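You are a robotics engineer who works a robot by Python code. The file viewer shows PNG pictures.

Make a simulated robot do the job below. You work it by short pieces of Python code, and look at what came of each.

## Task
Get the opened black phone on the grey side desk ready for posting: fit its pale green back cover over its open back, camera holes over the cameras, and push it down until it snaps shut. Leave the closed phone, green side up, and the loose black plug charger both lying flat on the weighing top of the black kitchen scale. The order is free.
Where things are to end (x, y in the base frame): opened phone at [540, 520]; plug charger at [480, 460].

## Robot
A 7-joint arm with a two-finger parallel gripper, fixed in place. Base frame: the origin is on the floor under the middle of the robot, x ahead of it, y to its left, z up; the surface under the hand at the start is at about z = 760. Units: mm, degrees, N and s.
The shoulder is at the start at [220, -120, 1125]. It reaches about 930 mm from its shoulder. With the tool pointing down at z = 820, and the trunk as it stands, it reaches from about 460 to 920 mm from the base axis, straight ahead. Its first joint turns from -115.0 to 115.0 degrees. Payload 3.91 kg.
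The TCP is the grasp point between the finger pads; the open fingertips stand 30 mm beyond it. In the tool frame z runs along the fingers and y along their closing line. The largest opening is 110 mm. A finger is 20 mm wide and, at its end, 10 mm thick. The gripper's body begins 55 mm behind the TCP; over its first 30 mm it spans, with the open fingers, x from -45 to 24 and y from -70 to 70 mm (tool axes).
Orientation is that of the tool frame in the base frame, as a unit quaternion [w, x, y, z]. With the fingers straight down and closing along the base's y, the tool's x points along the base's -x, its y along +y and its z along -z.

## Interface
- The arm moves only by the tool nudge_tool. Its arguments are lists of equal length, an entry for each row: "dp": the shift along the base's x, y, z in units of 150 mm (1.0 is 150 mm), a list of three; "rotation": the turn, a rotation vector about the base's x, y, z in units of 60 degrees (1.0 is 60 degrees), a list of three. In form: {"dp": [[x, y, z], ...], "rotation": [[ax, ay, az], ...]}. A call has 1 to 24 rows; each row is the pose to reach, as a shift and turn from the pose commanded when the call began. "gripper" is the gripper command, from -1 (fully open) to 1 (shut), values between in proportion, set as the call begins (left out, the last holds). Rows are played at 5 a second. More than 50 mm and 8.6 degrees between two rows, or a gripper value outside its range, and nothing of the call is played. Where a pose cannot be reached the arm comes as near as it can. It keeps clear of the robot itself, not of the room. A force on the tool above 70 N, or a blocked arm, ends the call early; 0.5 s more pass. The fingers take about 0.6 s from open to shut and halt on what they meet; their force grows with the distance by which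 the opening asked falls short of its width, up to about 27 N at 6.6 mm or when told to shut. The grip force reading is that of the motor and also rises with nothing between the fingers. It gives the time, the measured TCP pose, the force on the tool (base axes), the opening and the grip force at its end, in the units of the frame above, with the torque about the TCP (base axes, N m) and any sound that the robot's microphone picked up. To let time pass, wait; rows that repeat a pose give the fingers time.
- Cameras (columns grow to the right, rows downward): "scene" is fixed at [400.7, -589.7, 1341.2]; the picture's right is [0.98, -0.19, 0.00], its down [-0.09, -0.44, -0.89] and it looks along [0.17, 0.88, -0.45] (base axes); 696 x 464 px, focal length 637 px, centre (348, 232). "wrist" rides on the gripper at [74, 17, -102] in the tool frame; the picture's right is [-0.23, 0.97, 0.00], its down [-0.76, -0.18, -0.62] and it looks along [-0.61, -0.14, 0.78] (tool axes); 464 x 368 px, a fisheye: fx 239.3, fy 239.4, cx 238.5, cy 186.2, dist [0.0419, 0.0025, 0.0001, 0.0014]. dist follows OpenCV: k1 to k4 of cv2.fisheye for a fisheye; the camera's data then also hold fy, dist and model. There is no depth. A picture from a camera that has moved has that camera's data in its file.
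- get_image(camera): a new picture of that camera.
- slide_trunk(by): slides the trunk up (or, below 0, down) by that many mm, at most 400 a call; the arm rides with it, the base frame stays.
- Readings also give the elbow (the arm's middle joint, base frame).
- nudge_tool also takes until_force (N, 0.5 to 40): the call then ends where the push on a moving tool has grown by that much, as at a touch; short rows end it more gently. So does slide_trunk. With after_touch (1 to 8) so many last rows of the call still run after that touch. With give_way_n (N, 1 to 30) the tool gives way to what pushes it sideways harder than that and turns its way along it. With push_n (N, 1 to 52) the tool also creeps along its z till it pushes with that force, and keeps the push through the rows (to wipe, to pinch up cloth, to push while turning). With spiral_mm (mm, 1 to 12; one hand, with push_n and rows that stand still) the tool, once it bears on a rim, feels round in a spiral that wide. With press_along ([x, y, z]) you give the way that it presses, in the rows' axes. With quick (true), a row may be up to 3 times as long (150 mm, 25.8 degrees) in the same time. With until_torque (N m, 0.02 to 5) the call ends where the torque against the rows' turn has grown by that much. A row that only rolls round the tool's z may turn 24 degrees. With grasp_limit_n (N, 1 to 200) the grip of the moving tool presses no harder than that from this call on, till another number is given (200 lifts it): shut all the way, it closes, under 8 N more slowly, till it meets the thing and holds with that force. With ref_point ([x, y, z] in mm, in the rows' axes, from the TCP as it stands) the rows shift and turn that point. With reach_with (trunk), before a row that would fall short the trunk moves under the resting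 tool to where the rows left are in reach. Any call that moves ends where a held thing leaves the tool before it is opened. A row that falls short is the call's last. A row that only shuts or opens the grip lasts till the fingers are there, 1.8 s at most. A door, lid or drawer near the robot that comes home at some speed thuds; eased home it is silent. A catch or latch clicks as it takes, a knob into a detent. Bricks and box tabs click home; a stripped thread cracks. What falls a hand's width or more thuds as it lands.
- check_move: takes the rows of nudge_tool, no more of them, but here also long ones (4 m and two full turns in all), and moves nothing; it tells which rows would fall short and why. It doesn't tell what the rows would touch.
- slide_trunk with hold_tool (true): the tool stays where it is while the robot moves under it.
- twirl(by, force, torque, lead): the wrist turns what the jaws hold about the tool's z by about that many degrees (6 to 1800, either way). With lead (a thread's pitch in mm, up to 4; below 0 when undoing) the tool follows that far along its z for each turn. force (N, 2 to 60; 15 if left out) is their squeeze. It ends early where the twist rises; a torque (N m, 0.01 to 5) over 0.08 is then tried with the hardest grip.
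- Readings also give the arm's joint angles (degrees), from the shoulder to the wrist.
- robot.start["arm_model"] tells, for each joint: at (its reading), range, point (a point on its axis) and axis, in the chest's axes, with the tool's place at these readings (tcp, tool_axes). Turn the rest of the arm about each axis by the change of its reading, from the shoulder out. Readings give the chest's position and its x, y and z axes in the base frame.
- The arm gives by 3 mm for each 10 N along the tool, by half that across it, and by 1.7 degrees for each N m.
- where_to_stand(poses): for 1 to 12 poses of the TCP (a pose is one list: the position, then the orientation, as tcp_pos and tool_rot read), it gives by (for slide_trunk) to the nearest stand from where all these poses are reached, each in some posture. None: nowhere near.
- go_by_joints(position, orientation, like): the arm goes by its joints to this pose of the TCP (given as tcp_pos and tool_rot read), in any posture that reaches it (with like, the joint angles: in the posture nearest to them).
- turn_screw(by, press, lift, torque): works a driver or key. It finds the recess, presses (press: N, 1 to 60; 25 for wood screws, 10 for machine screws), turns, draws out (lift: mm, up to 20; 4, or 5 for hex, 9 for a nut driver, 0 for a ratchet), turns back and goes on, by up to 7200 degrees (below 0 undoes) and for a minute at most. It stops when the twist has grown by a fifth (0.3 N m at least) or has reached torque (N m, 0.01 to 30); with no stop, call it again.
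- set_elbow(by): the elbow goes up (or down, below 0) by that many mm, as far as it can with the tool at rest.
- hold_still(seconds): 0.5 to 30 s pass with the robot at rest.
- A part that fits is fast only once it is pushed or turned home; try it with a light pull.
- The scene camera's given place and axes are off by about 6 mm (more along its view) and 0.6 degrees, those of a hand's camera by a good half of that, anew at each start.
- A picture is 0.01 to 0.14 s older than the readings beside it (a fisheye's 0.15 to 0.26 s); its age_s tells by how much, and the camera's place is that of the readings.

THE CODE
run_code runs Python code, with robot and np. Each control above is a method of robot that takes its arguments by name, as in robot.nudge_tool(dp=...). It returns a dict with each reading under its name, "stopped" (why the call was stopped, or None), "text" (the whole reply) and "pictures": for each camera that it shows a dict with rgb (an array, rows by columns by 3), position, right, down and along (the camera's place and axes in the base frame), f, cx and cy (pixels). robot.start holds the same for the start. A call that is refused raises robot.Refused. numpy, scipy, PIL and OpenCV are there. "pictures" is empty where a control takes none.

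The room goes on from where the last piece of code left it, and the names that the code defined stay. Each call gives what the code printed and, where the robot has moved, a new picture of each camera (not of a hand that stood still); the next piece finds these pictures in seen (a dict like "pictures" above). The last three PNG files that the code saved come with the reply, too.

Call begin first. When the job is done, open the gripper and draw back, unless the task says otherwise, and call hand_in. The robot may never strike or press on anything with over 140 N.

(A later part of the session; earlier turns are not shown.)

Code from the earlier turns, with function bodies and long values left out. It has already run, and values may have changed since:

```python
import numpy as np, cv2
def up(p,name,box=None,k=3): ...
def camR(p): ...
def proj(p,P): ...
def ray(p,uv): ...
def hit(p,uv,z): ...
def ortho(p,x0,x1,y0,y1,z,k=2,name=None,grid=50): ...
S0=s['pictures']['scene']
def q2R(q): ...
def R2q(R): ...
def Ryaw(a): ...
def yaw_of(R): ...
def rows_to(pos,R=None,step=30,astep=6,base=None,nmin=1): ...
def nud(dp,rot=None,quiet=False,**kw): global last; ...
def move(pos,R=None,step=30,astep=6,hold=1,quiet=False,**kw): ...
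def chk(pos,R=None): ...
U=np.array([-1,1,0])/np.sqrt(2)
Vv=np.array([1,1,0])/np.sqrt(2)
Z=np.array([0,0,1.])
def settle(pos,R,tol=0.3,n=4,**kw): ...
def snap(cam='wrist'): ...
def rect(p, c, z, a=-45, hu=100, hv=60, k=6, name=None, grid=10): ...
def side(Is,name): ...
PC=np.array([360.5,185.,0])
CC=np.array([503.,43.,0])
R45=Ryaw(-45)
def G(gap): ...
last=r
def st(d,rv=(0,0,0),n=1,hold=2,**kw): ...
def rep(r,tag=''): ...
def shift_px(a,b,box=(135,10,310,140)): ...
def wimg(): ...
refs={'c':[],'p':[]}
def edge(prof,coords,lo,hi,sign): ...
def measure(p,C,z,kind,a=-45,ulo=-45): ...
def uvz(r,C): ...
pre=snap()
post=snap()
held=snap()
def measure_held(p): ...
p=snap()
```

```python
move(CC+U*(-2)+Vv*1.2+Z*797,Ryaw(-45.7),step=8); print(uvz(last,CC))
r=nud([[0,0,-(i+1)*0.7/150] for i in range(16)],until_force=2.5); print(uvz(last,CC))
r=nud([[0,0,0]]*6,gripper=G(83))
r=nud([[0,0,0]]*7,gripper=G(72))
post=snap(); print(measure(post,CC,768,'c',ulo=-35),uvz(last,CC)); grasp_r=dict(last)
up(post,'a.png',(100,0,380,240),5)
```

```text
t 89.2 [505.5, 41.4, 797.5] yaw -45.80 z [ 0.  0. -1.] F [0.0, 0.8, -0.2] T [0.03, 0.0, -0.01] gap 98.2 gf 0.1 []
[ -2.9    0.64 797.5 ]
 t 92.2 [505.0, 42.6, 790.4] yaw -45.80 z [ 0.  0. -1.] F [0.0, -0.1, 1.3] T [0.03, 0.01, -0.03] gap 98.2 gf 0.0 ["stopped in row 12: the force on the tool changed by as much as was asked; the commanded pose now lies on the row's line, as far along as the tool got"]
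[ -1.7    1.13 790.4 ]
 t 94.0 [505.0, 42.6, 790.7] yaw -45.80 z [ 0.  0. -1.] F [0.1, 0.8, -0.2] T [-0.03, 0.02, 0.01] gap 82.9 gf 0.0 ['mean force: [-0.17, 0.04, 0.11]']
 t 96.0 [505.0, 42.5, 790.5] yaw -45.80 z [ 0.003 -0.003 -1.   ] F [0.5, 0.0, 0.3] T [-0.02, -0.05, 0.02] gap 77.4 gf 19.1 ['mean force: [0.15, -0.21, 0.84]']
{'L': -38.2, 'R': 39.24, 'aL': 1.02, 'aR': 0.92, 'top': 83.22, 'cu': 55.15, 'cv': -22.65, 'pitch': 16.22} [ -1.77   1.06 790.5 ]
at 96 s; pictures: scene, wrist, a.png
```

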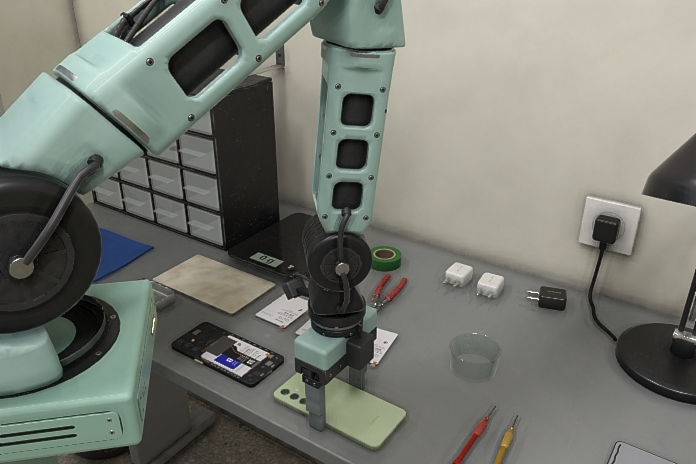

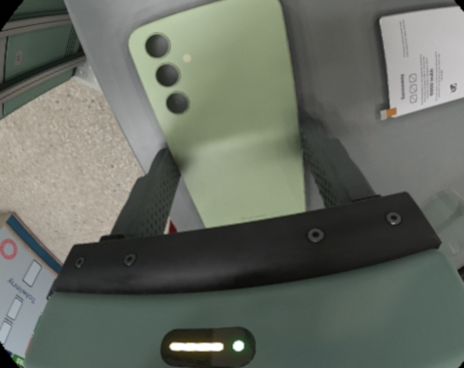

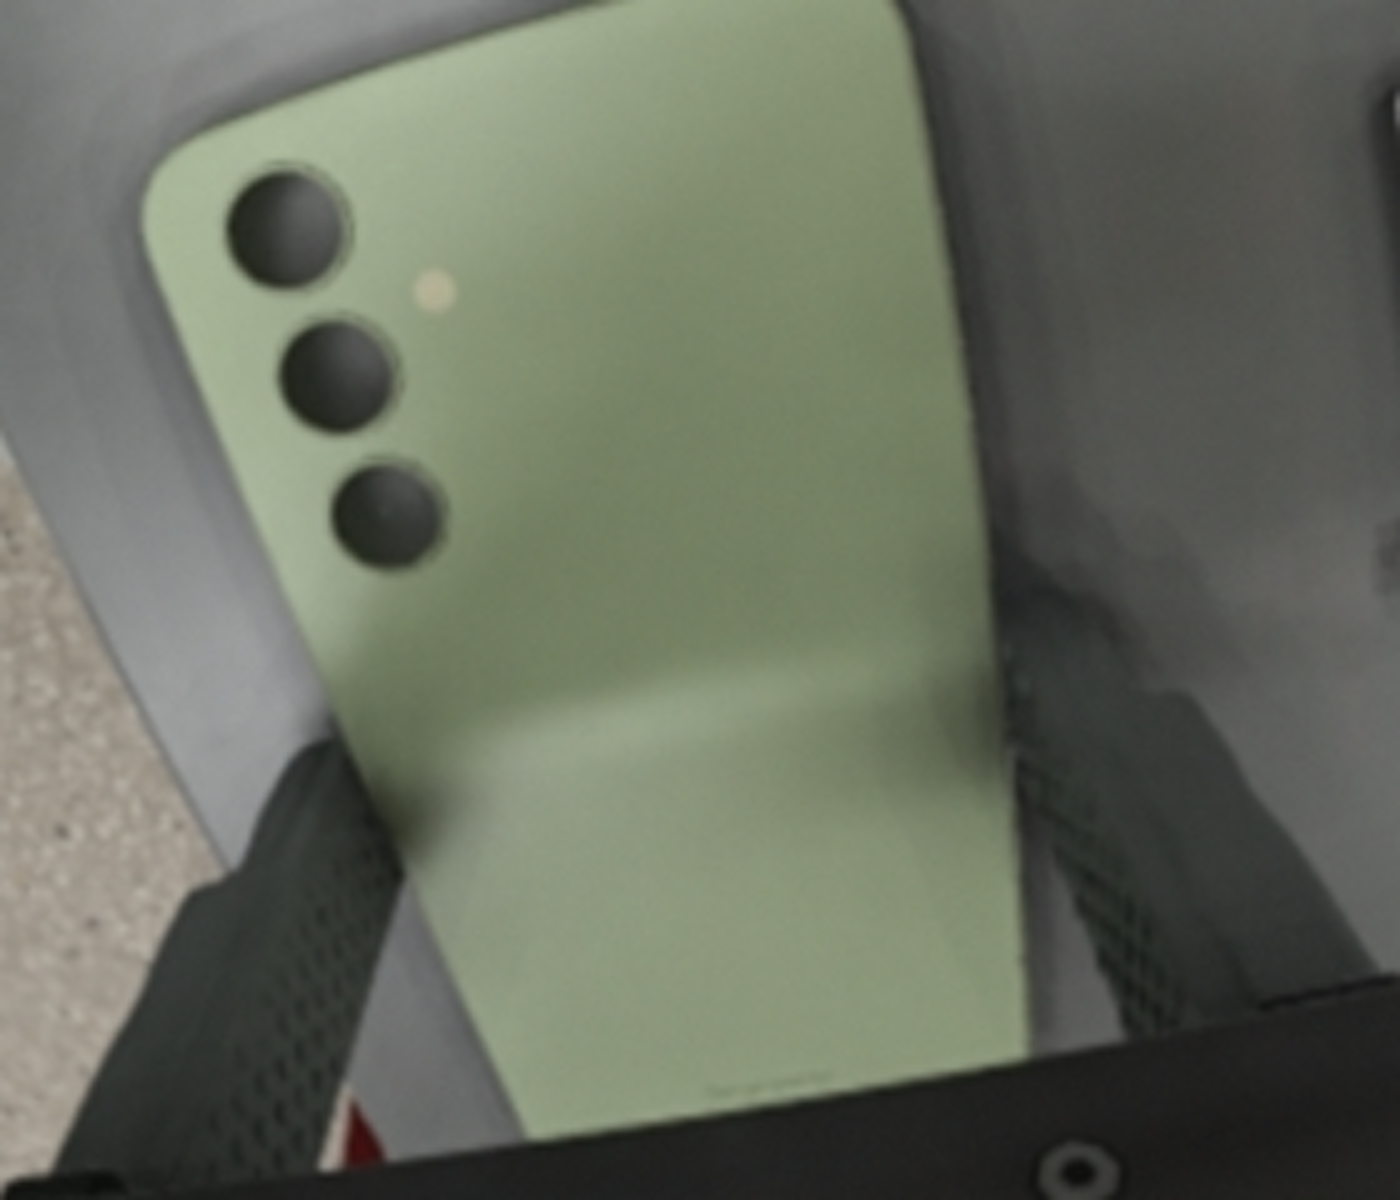

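```python
def measure_held(p):
    q=dict(post); q['rgb']=p['rgb']; return measure(q,CC,768,'c',ulo=-35)
st(Z*5,n=5)
print(measure_held(snap()))
last=robot.hold_still(seconds=3); rep(last)
print(measure_held(snap()))
up(snap('scene'),'a.png',(250,350,430,464),7)
```

```text
t 97.9 [504.5, 42.1, 794.3] yaw -45.80 z [ 0.002 -0.001 -1.   ] F [-0.4, -1.2, -0.4] T [0.03, 0.01, 0.0] gap 77.4 gf 18.8 ['mean force: [0.36, -0.28, -0.54]']
{'L': -38.2, 'R': 39.43, 'aL': 1.02, 'aR': 0.85, 'top': 83.21, 'cu': 55.1, 'cv': -22.65, 'pitch': 16.15}
 t 101.4 [504.5, 42.1, 794.2] yaw -45.80 z [ 0.002 -0.001 -1.   ] F [0.1, 0.5, -0.8] T [-0.04, 0.0, 0.02] gap 77.4 gf 18.3 ['mean force: [0.03, -0.09, -0.26]']
{'L': -38.2, 'R': 39.45, 'aL': 1.02, 'aR': 0.84, 'top': 83.21, 'cu': 55.1, 'cv': -22.65, 'pitch': 16.15}
at 102 s; pictures: scene, wrist, a.png
```

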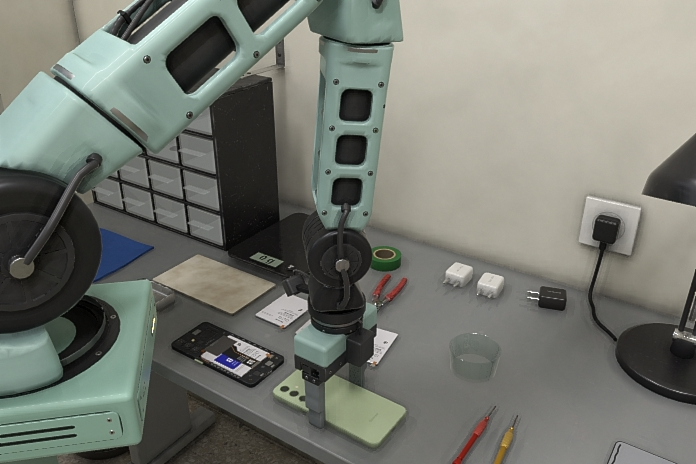

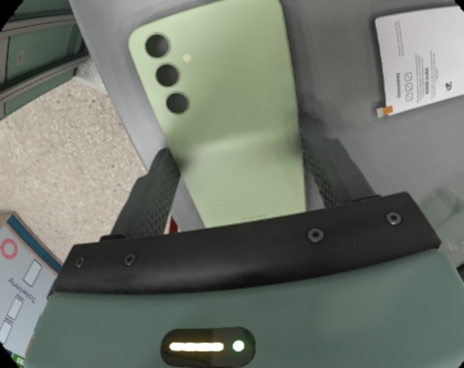

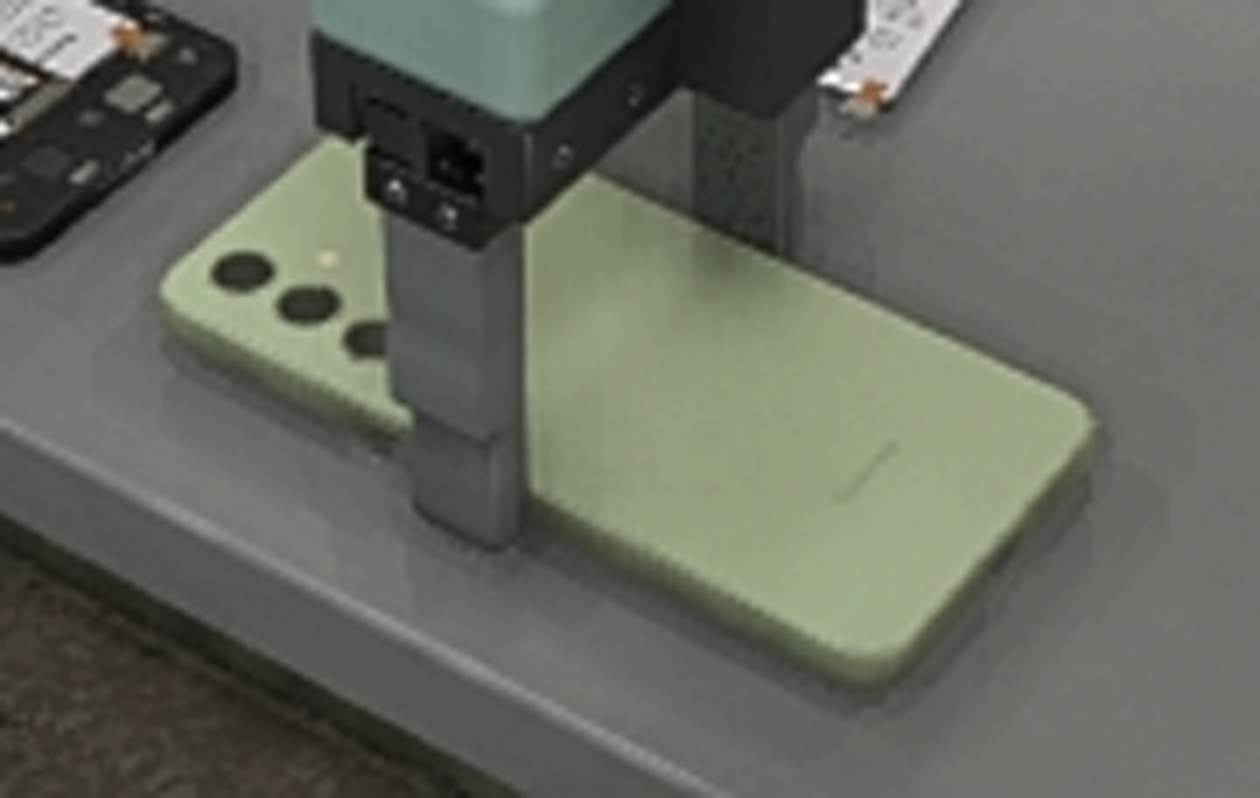

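```python
RT=Ryaw(-45.1); TG=PC+U*(-3.5)+Vv*1.75
st(Z*20,n=5)
move(TG+Z*815,RT,step=14); print(uvz(last,PC))
st(-Z*10,n=4,until_force=3); print(uvz(last,PC))
h=snap(); print(measure_held(h))
side([rect(refs['p'][5][0],PC,762,hu=130,hv=160,k=2.5,grid=20)[1],rect(h,PC,762,hu=130,hv=160,k=2.5,grid=20)[1]],'a.png')
up(snap('scene'),'b.png',(150,290,330,410),7)
```

```text
t 103.9 [504.5, 43.1, 815.1] yaw -45.65 z [ 0.001  0.002 -1.   ] F [0.4, 0.2, 0.0] T [-0.01, -0.01, 0.01] gap 77.4 gf 18.4 ['mean force: [0.28, 0.34, -0.24]']
 t 107.5 [365.6, 182.9, 816.0] yaw -45.28 z [ 0.002 -0.001 -1.   ] F [0.2, 0.7, -0.7] T [0.0, 0.01, -0.03] gap 77.4 gf 18.8 []
[ -5.09   2.12 816.  ]
 t 108.8 [364.5, 183.1, 804.3] yaw -45.18 z [ 0.002 -0.001 -1.   ] F [0.2, 0.4, 0.3] T [-0.01, -0.04, 0.0] gap 77.4 gf 18.9 ['mean force: [-0.02, -0.01, 0.29]']
[ -4.17   1.48 804.3 ]
{'L': -38.09, 'R': 39.44, 'aL': 0.84, 'aR': 0.95, 'top': 83.45, 'cu': 55.05, 'cv': -22.7, 'pitch': 16.23}
at 110 s; pictures: scene, wrist, a.png, b.png
```

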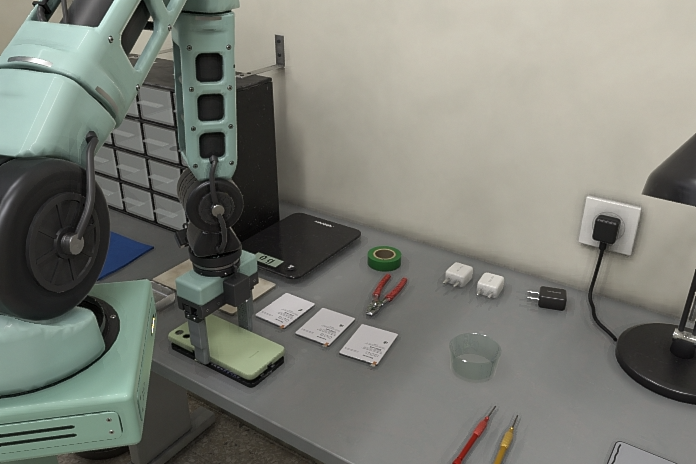

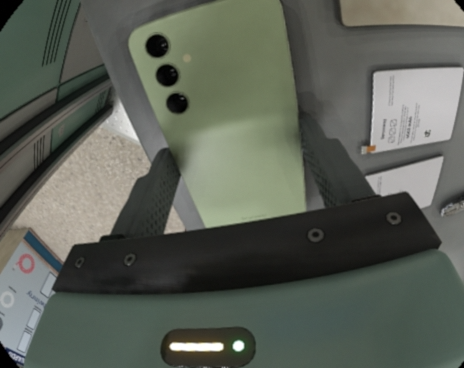

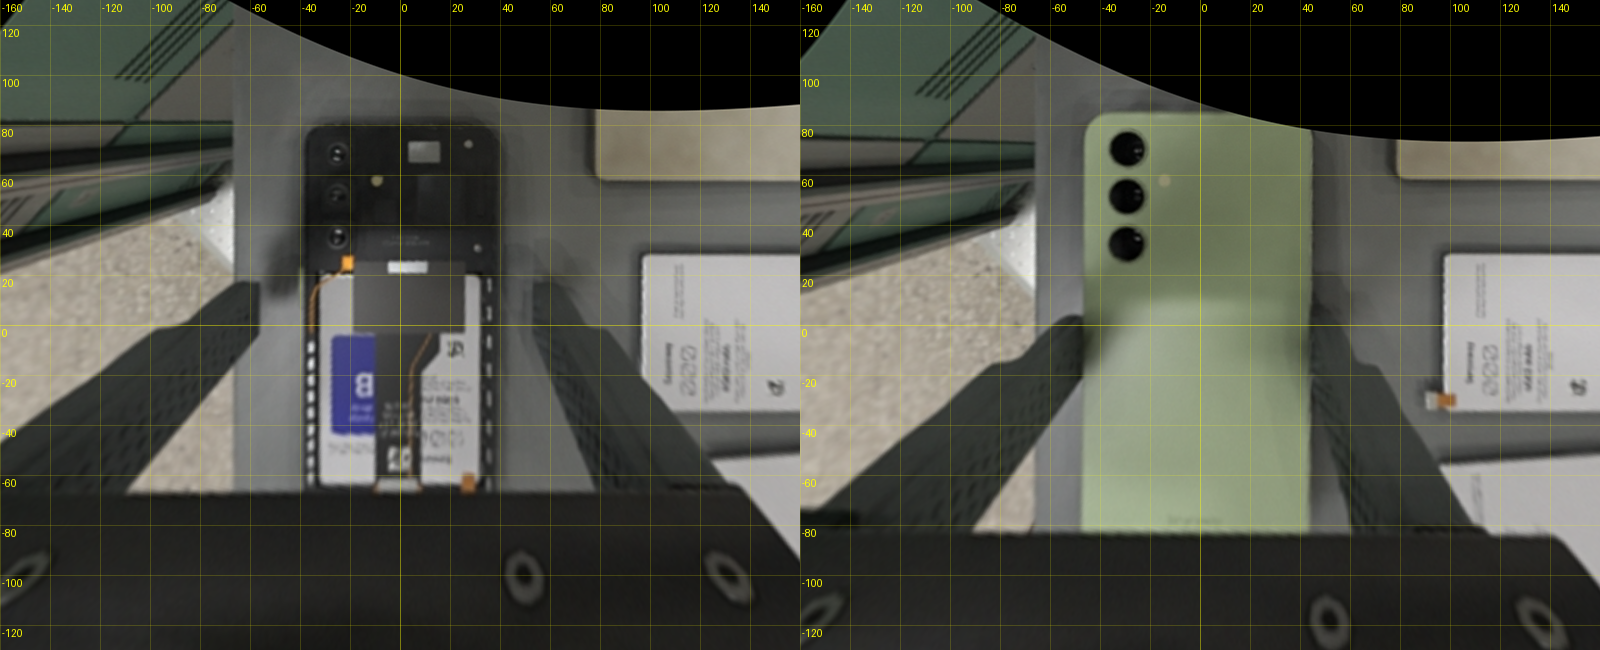

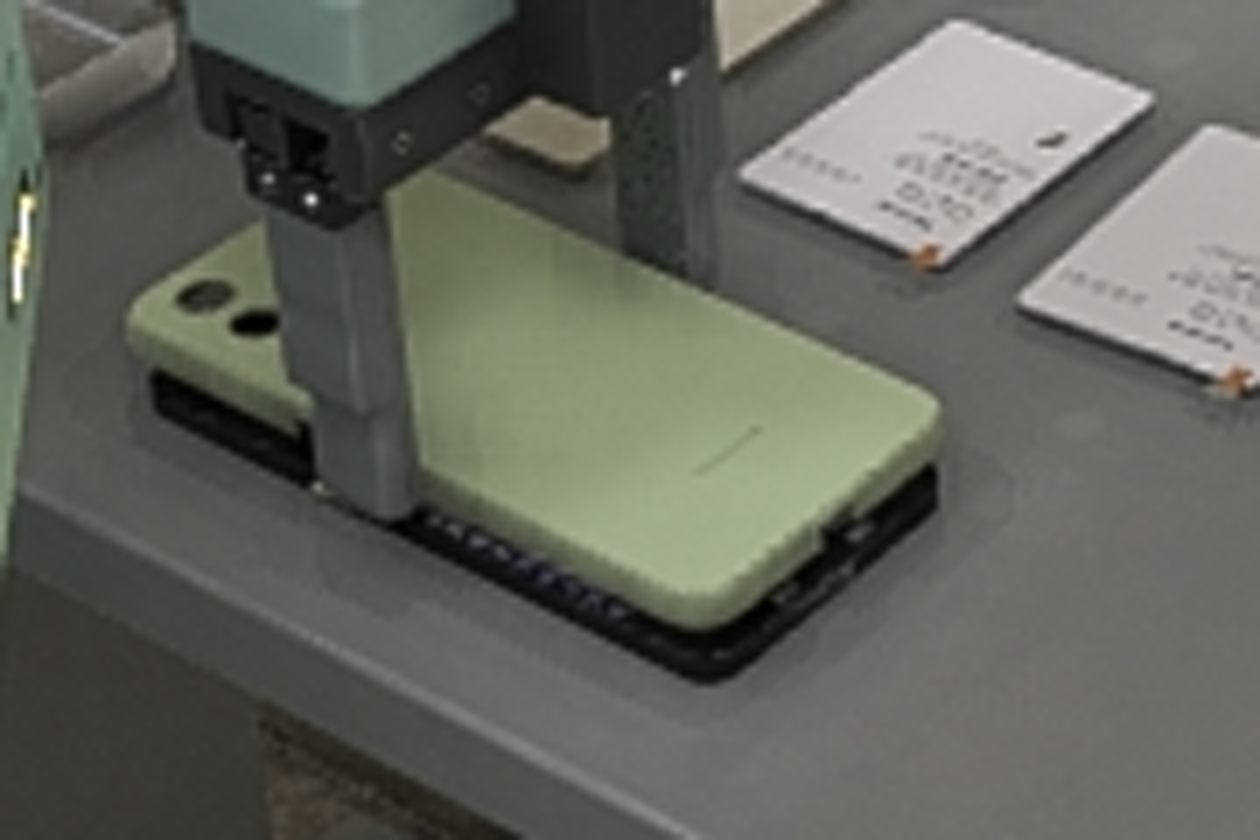

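```python
def marks(p):
    k=4
    def R_(z):
        im,_=rect(p,PC,z,hu=100,hv=160,k=k,grid=0); return im.astype(float).mean(2)
    us=100-np.arange(200*k)/k; vs=-160+np.arange(320*k)/k
    g0=R_(760); g4=R_(764); g2=R_(762)
    e=edge(g0[(us>26)&(us<46)].mean(0),vs,-71,-62,-1)
    bl=edge(g4[(us>2)&(us<24)].mean(0),vs,91,101,1)
    bt=edge(g4[:,(vs>101)&(vs<130)].mean(1),us,24,34,1)
    cb=edge(g2[:,(vs>85)&(vs<125)].mean(1),us,53,63,-1)
    cl=edge(g2[(us>62)&(us<71)].mean(0),vs,73,83,1)
    return np.array([e,bl,cl,bt,cb])
rows=[]
for p,r in refs['p'][1:]:
    m=measure(p,PC,767.5,'p'); k_=marks(p); vc=(m['L']+m['R'])/2
    rows.append(np.r_[k_[:3]-vc,k_[3:]-m['top'],m['top']-m['cu']]); print(np.round(rows[-1],2))
MK=np.mean(rows,0)[:5]; print(MK)
def align_err():
    h=snap(); zc=768+last['tcp_pos'][2]-790.5
    m=measure(h,PC,zc,'c',ulo=-35); k_=marks(h)
    pv=k_[:3]-MK[:3]; pu=k_[3:]-MK[3:]
    pvm=0.5*pv[0]+0.25*pv[1]+0.25*pv[2]
    ev=(m['L']+m['R'])/2-pvm; eu=(m['cu']+28.35)-(pu.mean()+1.6)
    print('phone v',np.round(pv,2),'top',np.round(pu,2),'cover',m,'-> err u %.2f v %.2f ang %.2f'%(eu,ev,(m['aL']+m['aR'])/2-0.22),uvz(last,PC))
    return eu,ev
align_err()
```

```text
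[-68.52  94.75  77.25 -51.2  -22.31  27.03]
[-68.83  95.15  77.55 -51.32 -22.32  27.14]
[-68.08  95.27  77.57 -51.31 -22.3   27.24]
[-68.42  94.22  76.71 -50.9  -22.12  27.15]
[-68.62  94.83  77.21 -51.24 -22.27  27.12]
[-68.93  95.28  77.62 -51.58 -22.5   27.19]
[-68.39  94.42  76.86 -51.09 -22.22  27.14]
[-68.542  94.846  77.252 -51.235 -22.291]
phone v [1.42 1.46 1.21] top [80.38 80.72] cover {'L': -38.21, 'R': 40.74, 'aL': 0.72, 'aR': 0.52, 'top': 82.84, 'cu': 54.05, 'cv': -22.75, 'pitch': 16.45} -> err u 0.25 v -0.11 ang 0.40 [ -4.17   1.48 804.3 ]
at 110 s; pictures: scene, wrist
```

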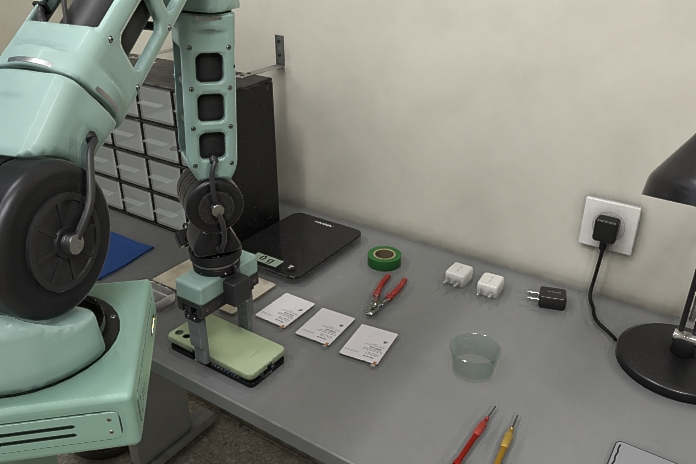

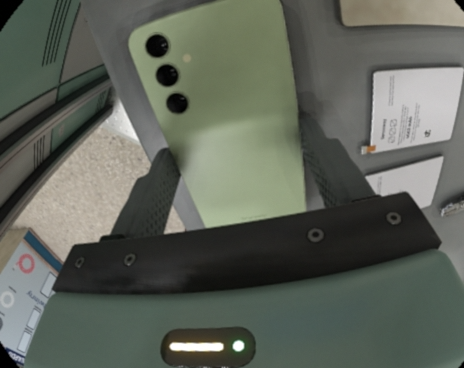

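```python
h=snap()
for p,r in refs['p'][1:]+[(post,grasp_r),(h,last)]:
    R=q2R(r['tool_rot']); print(np.round(R.inv().apply(p['position']-np.array(r['tcp_pos'])),2), p['position'], r['tcp_pos'])
def edge_ang(p):
    k=4; im,_=rect(p,PC,760,hu=100,hv=160,k=k,grid=0); g=im.astype(float).mean(2)
    us=100-np.arange(200*k)/k; vs=-160+np.arange(320*k)/k
    im,_=rect(p,PC,764,hu=100,hv=160,k=k,grid=0); g4=im.astype(float).mean(2)
    pts=[(v,edge(g4[:,(vs>v-3)&(vs<v+3)].mean(1),us,24,34,1)) for v in range(103,150,6)]
    a1=-np.degrees(np.polyfit(*np.array(pts).T,1)[0])
    pts=[(u,edge(g[(us>u-3)&(us<u+3)].mean(0),vs,-71,-62,-1)) for u in range(24,56,4)]
    a2=np.degrees(np.polyfit(*np.array(pts).T,1)[0])
    return round(a1,2),round(a2,2)
for p,r in refs['p'][1:]: 
    m=measure(p,PC,767.5,'p'); print(edge_ang(p),m['aL'],m['aR'],m['R']-m['L'])
print('now',edge_ang(h))
```

```text
[  73.47   17.38 -100.24] [314.9 255.8 898.1] [355.2, 191.9, 797.9]
[  73.36   17.33 -101.37] [314.9 254.2 894.8] [354.9, 190.2, 793.5]
[  71.53   19.74 -101.15] [318.  255.8 903.3] [355.0, 191.4, 802.2]
[  73.94   16.86 -100.93] [317.4 254.6 899.2] [357.0, 190.5, 797.9]
[  74.65   17.71 -101.43] [315.9 255.5 904.4] [355.4, 190.3, 802.6]
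[  72.57   18.26 -102.27] [316.3 257.3 902.5] [354.2, 193.3, 799.9]
[  71.78   17.63 -101.28] [318.1 254.4 898.5] [355.9, 191.4, 796.9]
[  72.77   17.2  -100.93] [466.3 107.  891.1] [505.0, 42.5, 790.5]
[  74.75   17.59 -102.62] [324.1 248.6 906.8] [364.5, 183.1, 804.3]
(np.float64(0.18), np.float64(0.19)) 0.34 0.17 74.07
(np.float64(0.09), np.float64(0.3)) 0.29 0.19 74.38
(np.float64(0.15), np.float64(0.29)) -0.2 0.18 74.29
(np.float64(0.06), np.float64(0.08)) 0.29 0.07 73.84
(np.float64(0.11), np.float64(0.09)) 0.33 0.2 74.13
(np.float64(0.17), np.float64(0.23)) 0.42 0.17 74.58
(np.float64(0.15), np.float64(0.28)) 0.36 0.13 73.92
now (np.float64(0.24), np.float64(4.13))
at 111 s; pictures: scene, wrist
```

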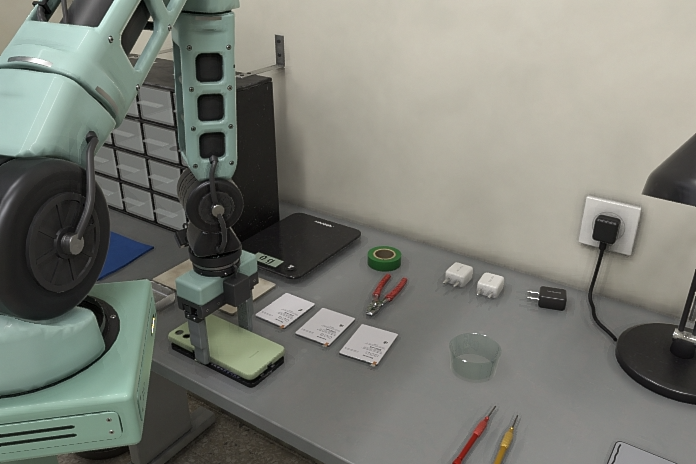

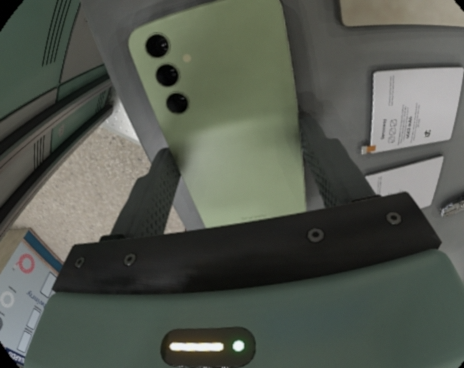

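```python
def align_err():
    h=snap(); zc=768+h['position'][2]-post['position'][2]
    m=measure(h,PC,zc,'c',ulo=-35); k_=marks(h)
    pv=k_[:3]-MK[:3]; pu=k_[3:]-MK[3:]
    pvm=0.5*pv[0]+0.25*pv[1]+0.25*pv[2]
    ev=(m['L']+m['R'])/2-pvm; eu=(m['cu']+28.25)-(pu.mean()+1.6)
    ea=(m['aL']+m['aR'])/2-0.22-(edge_ang(h)[0]-0.13)
    print('phone v',np.round(pv,2),'top',np.round(pu,2),'w %.2f'%(m['R']-m['L']),'-> err u %.2f v %.2f ang %.2f'%(eu,ev,ea),uvz(last,PC),'cam z',h['position'][2])
    return eu,ev,ea
eu,ev,ea=align_err()
st(-U*eu-Vv*ev-Z*3,[0,0,ea],n=3,until_force=2.5)
eu,ev,ea=align_err()
```

```text
phone v [1.41 1.44 1.2 ] top [80.36 80.71] w 77.89 -> err u 0.47 v 0.05 ang 0.39 [ -4.17   1.48 804.3 ] cam z 906.8
 t 112.5 [364.6, 183.3, 803.0] yaw -44.82 z [ 0.001 -0.003 -1.   ] F [0.4, -0.2, 0.3] T [-0.03, 0.0, 0.0] gap 77.4 gf 18.5 ['mean force: [0.41, -0.32, -0.37]']
phone v [2.12 2.77 2.56] top [80.07 80.43] w 77.80 -> err u 0.00 v 0.23 ang -0.14 [ -4.1   1.7 803. ] cam z 903.9
at 113 s; pictures: scene, wrist
```

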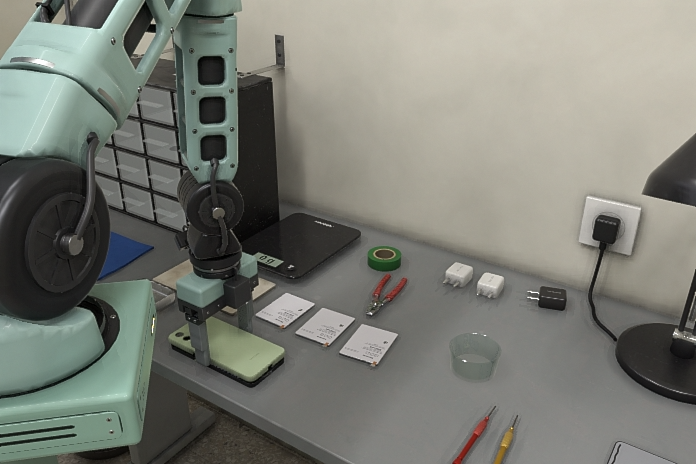

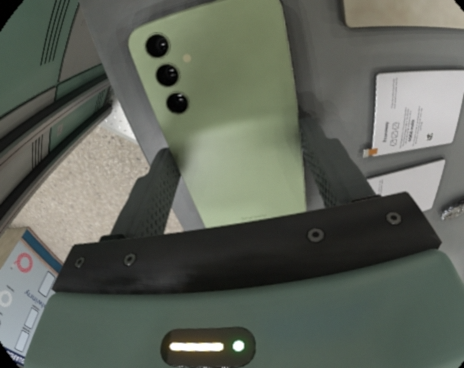

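```python
r=nud([(-Z*(i+1)*0.7-Vv*0.15)/150 for i in range(20)],until_force=3)
eu,ev,ea=align_err()
up(snap('scene'),'b.png',(150,290,330,410),7)
up(snap(),'a.png',(100,0,380,240),5)
```

```text
t 115.6 [364.6, 183.5, 798.2] yaw -44.82 z [ 0.001 -0.003 -1.   ] F [0.4, -0.4, 0.2] T [-0.04, -0.01, 0.02] gap 77.4 gf 17.9 ["stopped in row 10: the force on the tool changed by as much as was asked; the commanded pose now lies on the row's line, as far along as the tool got"]
phone v [0.55 1.96 1.71] top [79.85 80.29] w 77.82 -> err u 0.03 v 0.50 ang -0.21 [ -3.96   1.84 798.2 ] cam z 899.5
at 117 s; pictures: scene, wrist, b.png, a.png
```

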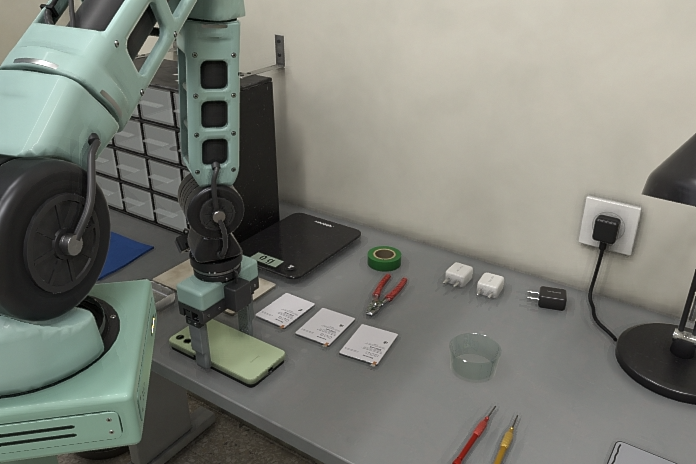

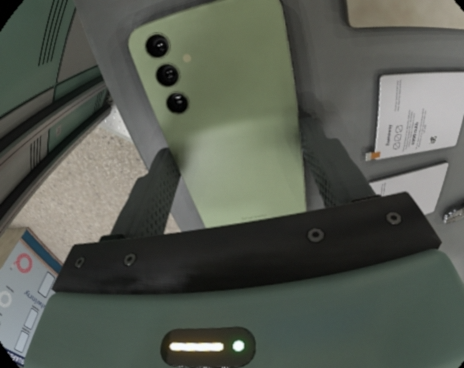

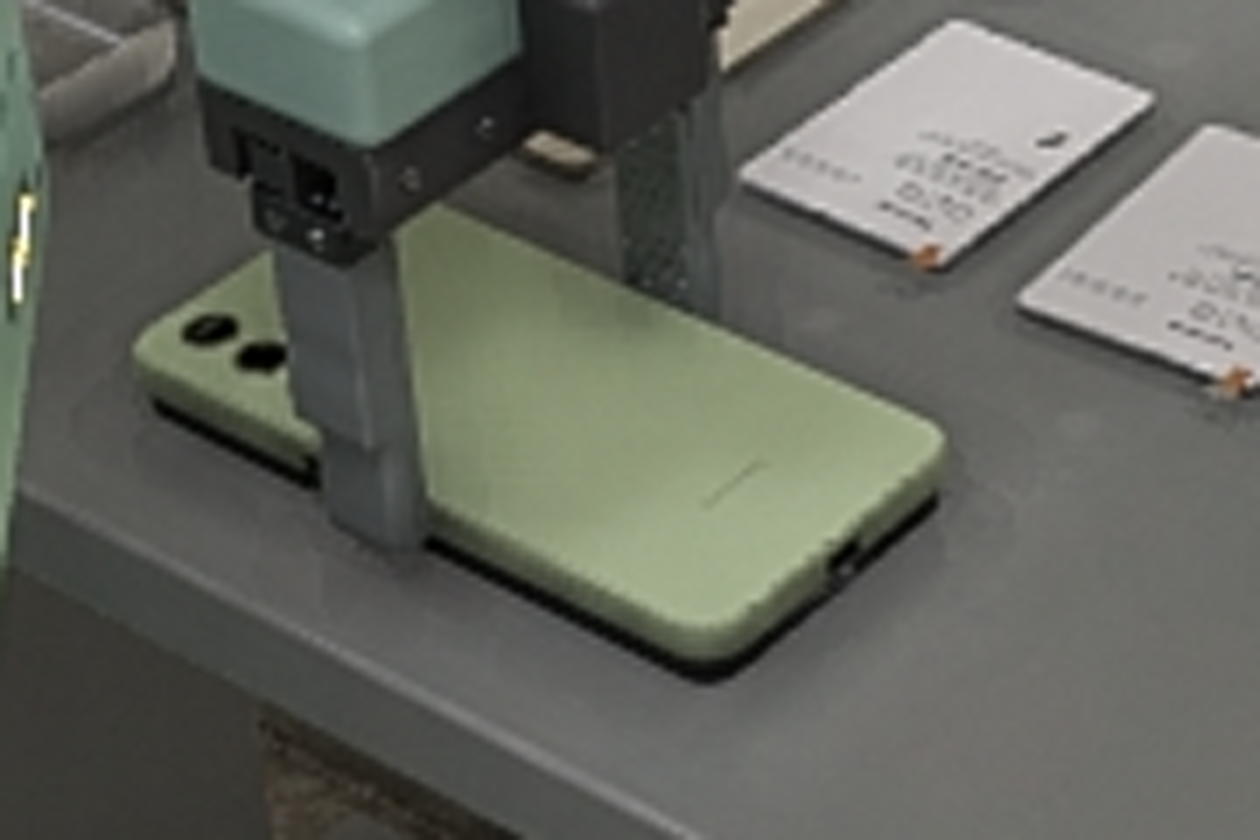

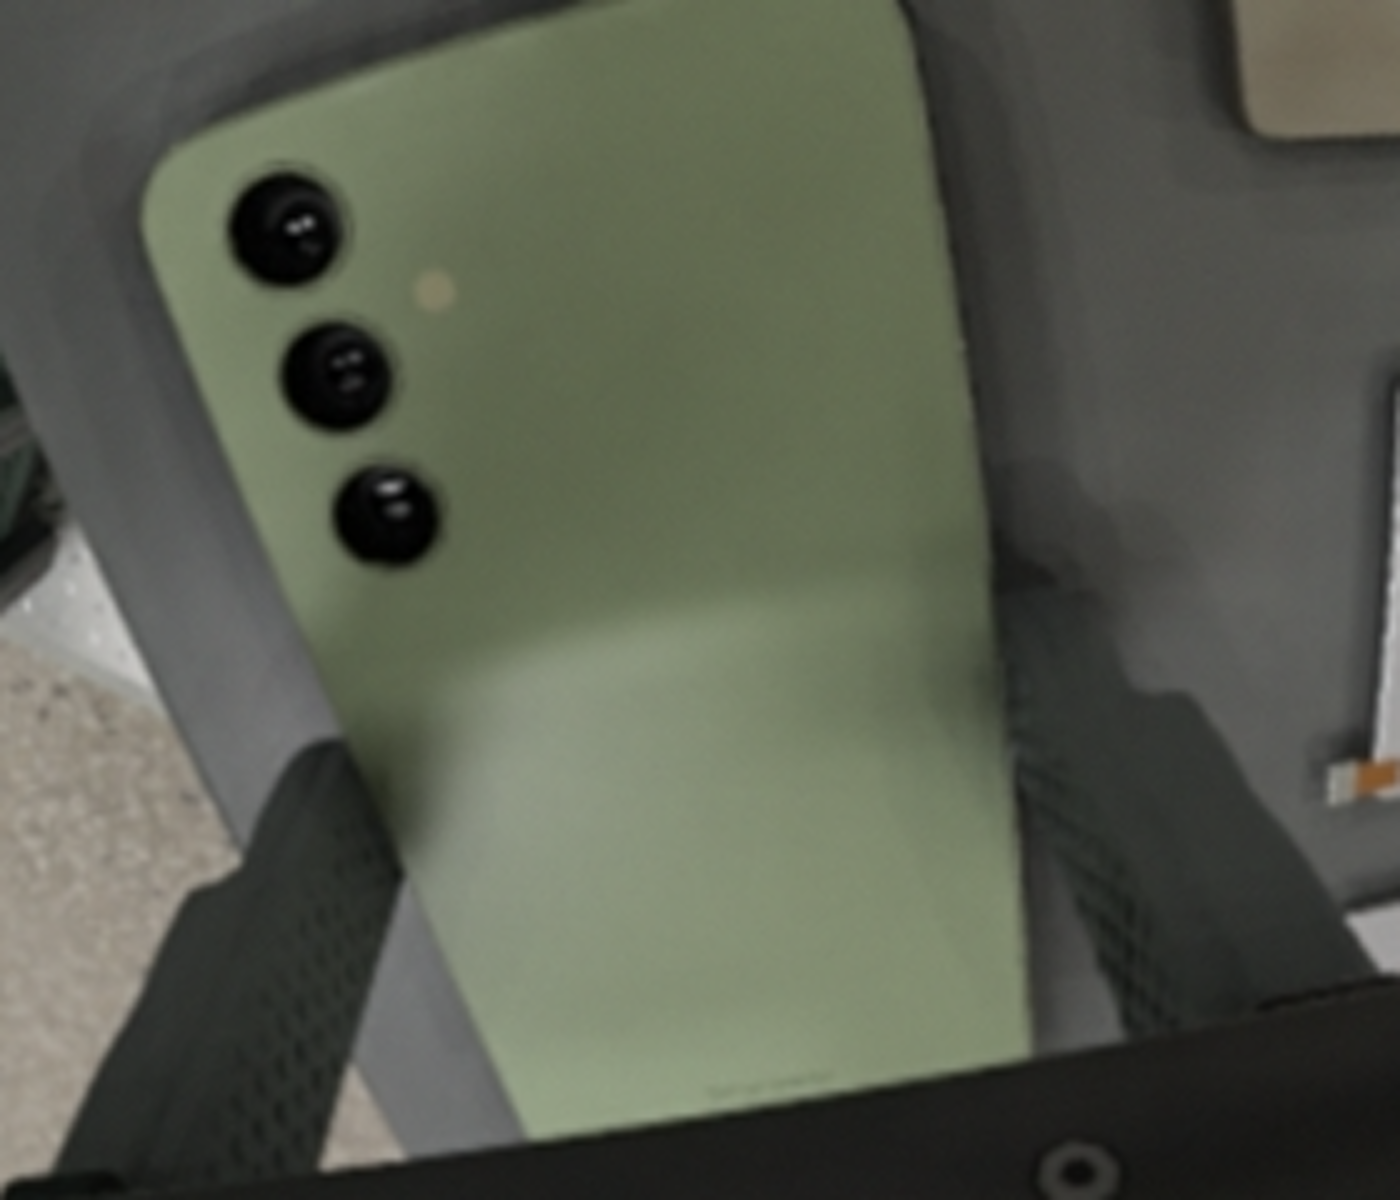

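```python
def ft(sec=1.0):
    global last
    Ts=[];Fs=[]
    for i in range(4):
        r=robot.hold_still(seconds=0.5); Ts.append(r['wrist_torque']); Fs.append(r['mean force'])
    last=r; F=np.mean(Fs,0); T=np.mean(Ts,0)
    print('F uvz',np.round([F@U,F@Vv,F[2]],2),'T uvz',np.round([T@U,T@Vv,T[2]],3),'contact u,v mm', np.round([(T@Vv)/F[2]*1000,-(T@U)/F[2]*1000],0) if abs(F[2])>2 else None, uvz(r,PC),r['finger_gap'])
r=nud([[0,0,0]]*10,push_n=6)
ft()
eu,ev,ea=align_err(); print(measure_held(snap()))
```

```text
t 119.3 [364.5, 183.0, 795.5] yaw -44.77 z [-0.006 -0.004 -1.   ] F [-0.3, 0.8, 6.8] T [-0.11, 0.2, -0.04] gap 77.4 gf 18.4 ['mean force: [0.27, 0.42, 4.55]']
F uvz [0.28 0.62 5.43] T uvz [ 0.196  0.058 -0.02 ] contact u,v mm [ 11. -36.] [ -4.24   1.41 795.5 ] 77.4
phone v [0.19 0.85 0.7 ] top [80.43 80.75] w 77.73 -> err u -0.34 v 0.22 ang -0.18 [ -4.24   1.41 795.5 ] cam z 896.2
{'L': -38.14, 'R': 39.38, 'aL': 0.89, 'aR': 0.95, 'top': 83.43, 'cu': 55.2, 'cv': -22.55, 'pitch': 16.22}
at 122 s; pictures: scene, wrist
```

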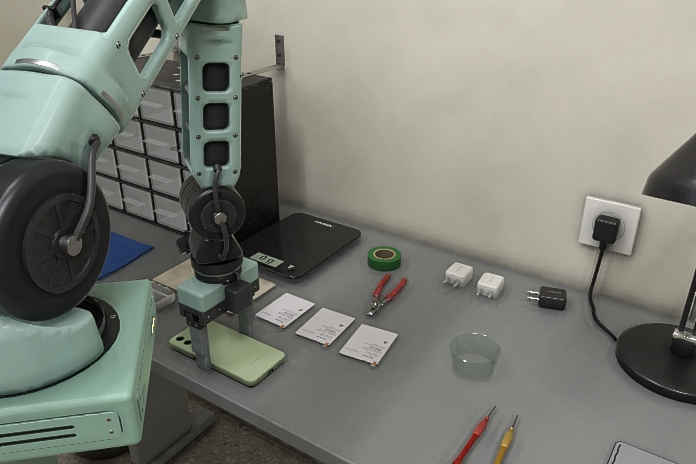

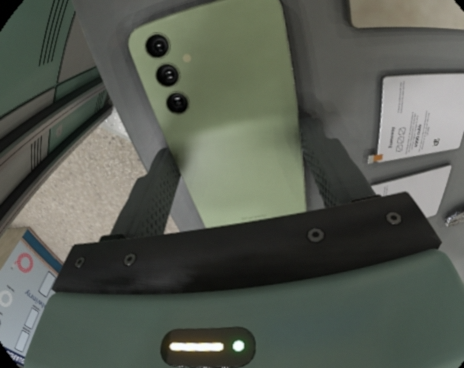

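```python
st(Z*1.5); ft()
nud([[0,0,0]]*6,gripper=G(84))
nud([[0,0,0]]*4,gripper=G(96))
move(PC+U*15+Vv*1.5+Z*830,R45,step=10)
p=snap(); 
for z in (769,771,773): print(z,measure(p,PC,z,'c'))
rect(p,PC,771,name='a.png')
up(snap('scene'),'b.png',(150,290,330,410),7)
```

```text
t 123.1 [364.4, 182.9, 795.7] yaw -44.77 z [-0.003 -0.001 -1.   ] F [-0.6, 0.6, 1.4] T [-0.06, 0.13, 0.02] gap 77.4 gf 19.0 ['mean force: [-0.11, 0.3, 2.57]']
F uvz [0.61 0.07 2.64] T uvz [ 0.095  0.028 -0.038] contact u,v mm [ 11. -36.] [ -4.31   1.34 795.7 ] 77.4
 t 127.0 [364.7, 183.0, 795.3] yaw -44.82 z [ 0.007 -0.005 -1.   ] F [0.1, -0.6, 0.0] T [0.01, -0.01, 0.01] gap 84.2 gf 0.0 ['mean force: [-0.08, 0.22, 0.64]']
 t 128.3 [364.3, 183.3, 795.8] yaw -44.77 z [ 0.002 -0.005 -1.   ] F [0.1, 0.0, -0.4] T [-0.02, -0.01, 0.0] gap 96.2 gf 0.1 ['mean force: [-0.12, 0.1, 0.02]']
 t 130.1 [353.2, 196.2, 827.1] yaw -44.67 z [-0.004  0.006 -1.   ] F [0.1, -0.1, -0.2] T [0.01, -0.03, -0.01] gap 96.2 gf 0.1 []
769 {'L': -37.81, 'R': 38.49, 'aL': -0.37, 'aR': -0.15, 'top': 81.45, 'cu': 53.0, 'cv': -23.6, 'pitch': 16.0}
771 {'L': -37.1, 'R': 38.26, 'aL': -0.34, 'aR': -0.14, 'top': 81.51, 'cu': 53.35, 'cv': -23.1, 'pitch': 15.77}
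773 {'L': -36.4, 'R': 38.02, 'aL': -0.32, 'aR': -0.15, 'top': 81.57, 'cu': 53.8, 'cv': -22.5, 'pitch': 15.63}
at 131 s; pictures: scene, wrist, a.png, b.png
```

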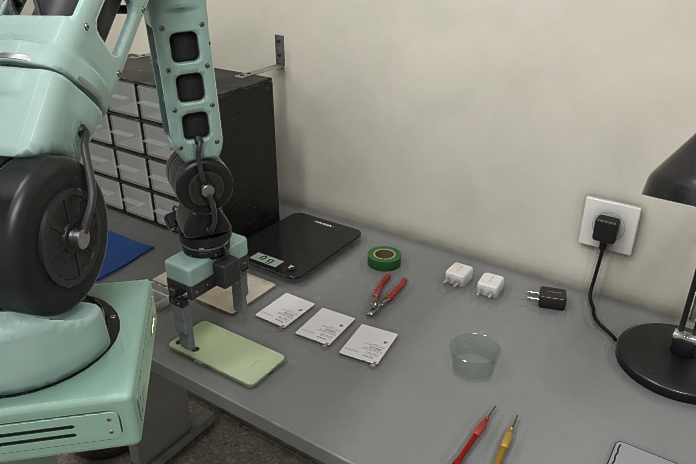

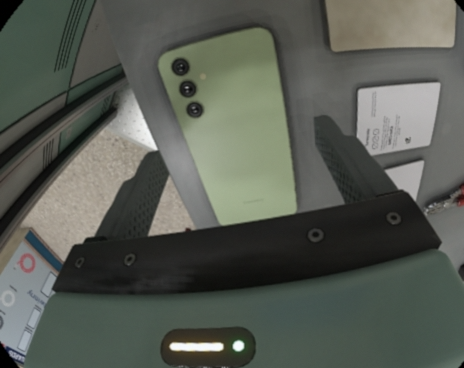

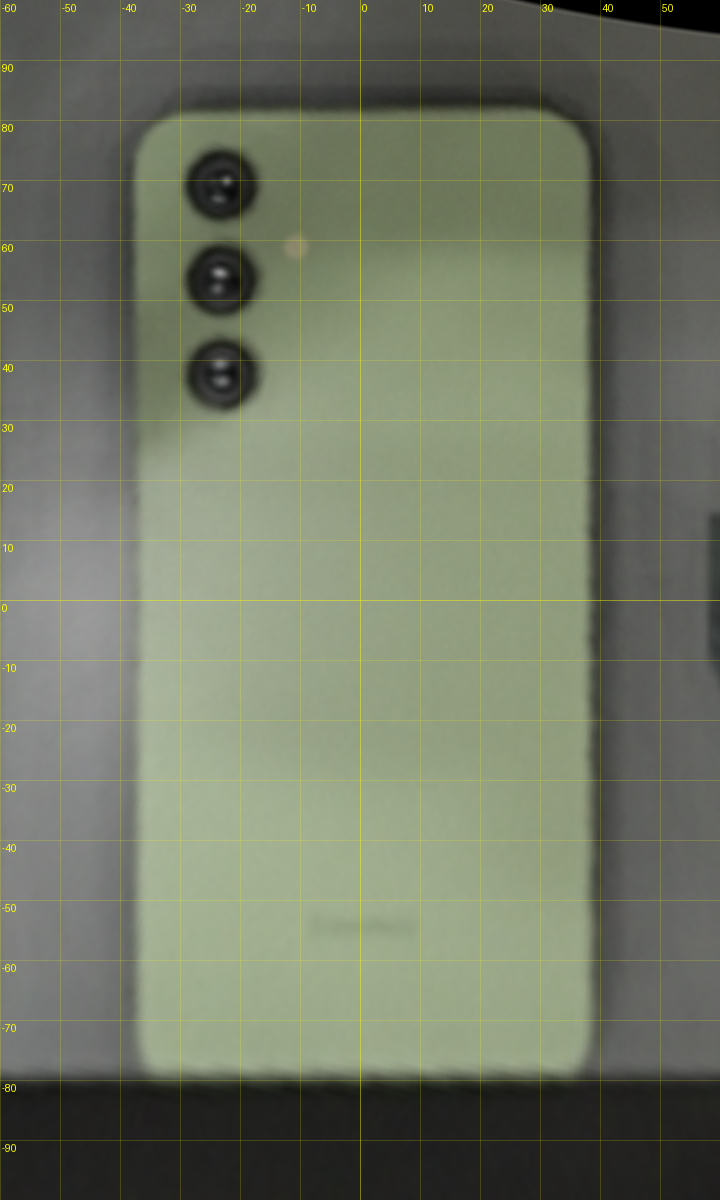

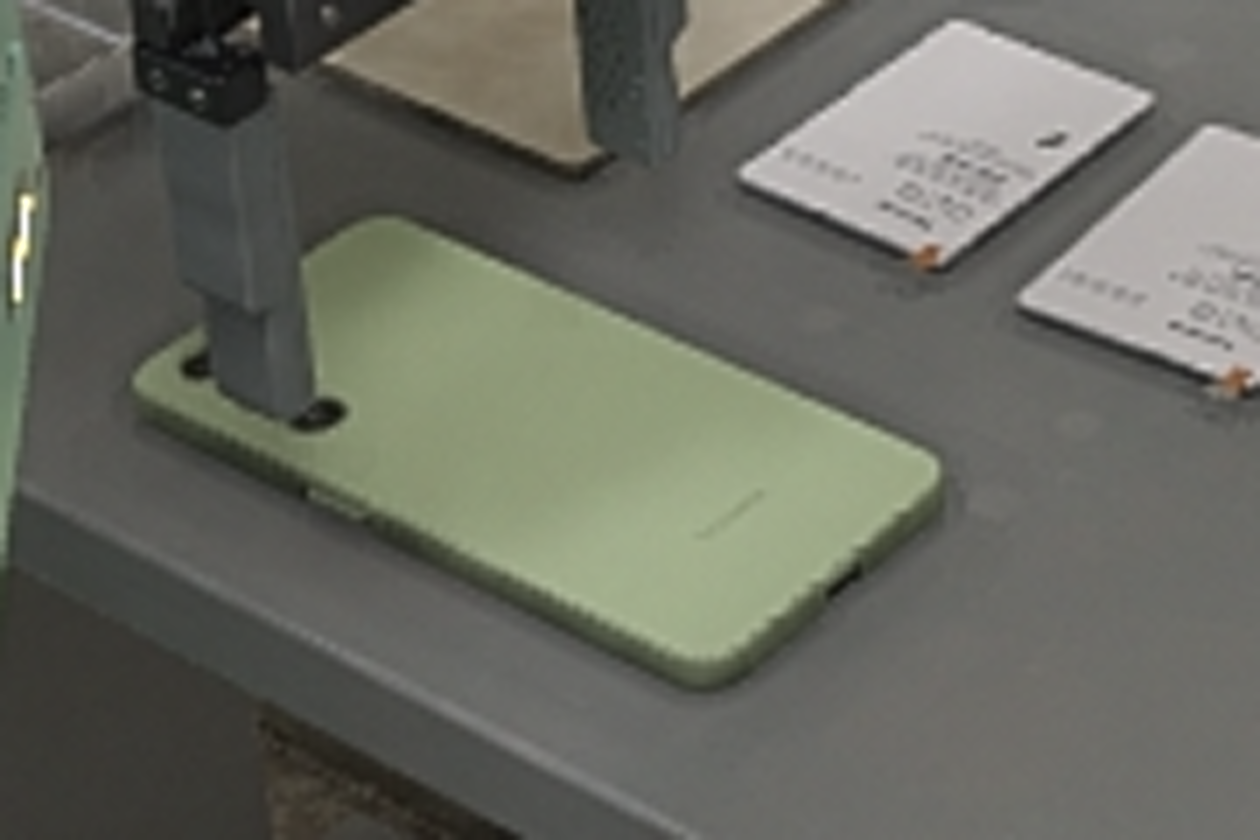

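```python
PM=PC+U*(-3)+Vv*1.0
move(PM+Z*812,R45,gripper=G(2),hold=5,step=10)
r=nud([-Z*(i+1)*0.8/150 for i in range(22)],until_force=3); print(uvz(last,PC), snap()['position'])
for f in (10,20):
    r=nud([[0,0,0]]*10,push_n=f); print(r['text'].split('\n')[-3:]); print(uvz(last,PC))
```

```text
t 132.8 [362.4, 184.1, 813.8] yaw -45.18 z [ 0.    -0.004 -1.   ] F [0.4, 0.5, -0.2] T [0.0, 0.02, -0.01] gap 0.2 gf 21.3 ['mean force: [0.0, 0.02, -0.15]']
 t 137.5 [363.0, 183.2, 798.0] yaw -45.18 z [ 0.001 -0.003 -1.   ] F [1.5, -1.2, 3.2] T [0.03, -0.06, -0.03] gap 0.2 gf 20.8 ['heard: snap', "stopped in row 21: the force on the tool changed by as much as was asked; the commanded pose now lies on the row's line, as far along as the tool got"]
[ -3.04   0.49 798.  ] [323.7 247.3 900.2]
 t 140.2 [362.7, 183.3, 797.8] yaw -45.03 z [-0.001 -0.002 -1.   ] F [-1.0, -0.7, 10.7] T [0.0, 0.02, -0.03] gap 0.2 gf 21.7 ['mean force: [1.95, -1.12, 9.39]']
['trunk travel left (down, up): [-700.0, 290.0]', 'chest position: [220.7, -0.9, 1125.5]', 'chest axes: [[1.0, 0.0, -0.0005], [0.0, 1.0, 0.0], [0.0005, 0.0, 1.0]]']
[ -2.76   0.35 797.8 ]
 t 142.4 [362.7, 183.4, 797.7] yaw -45.03 z [ 0.002 -0.001 -1.   ] F [0.2, -1.8, 19.9] T [-0.05, 0.02, -0.03] gap 0.2 gf 21.0 ['mean force: [0.2, -1.02, 19.23]']
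['trunk travel left (down, up): [-700.0, 290.0]', 'chest position: [220.6, 0.6, 1124.7]', 'chest axes: [[1.0, 0.0, -0.0004], [0.0, 1.0, 0.0001], [0.0004, -0.0001, 1.0]]']
[ -2.69   0.42 797.7 ]
at 142 s; pictures: scene, wrist
```

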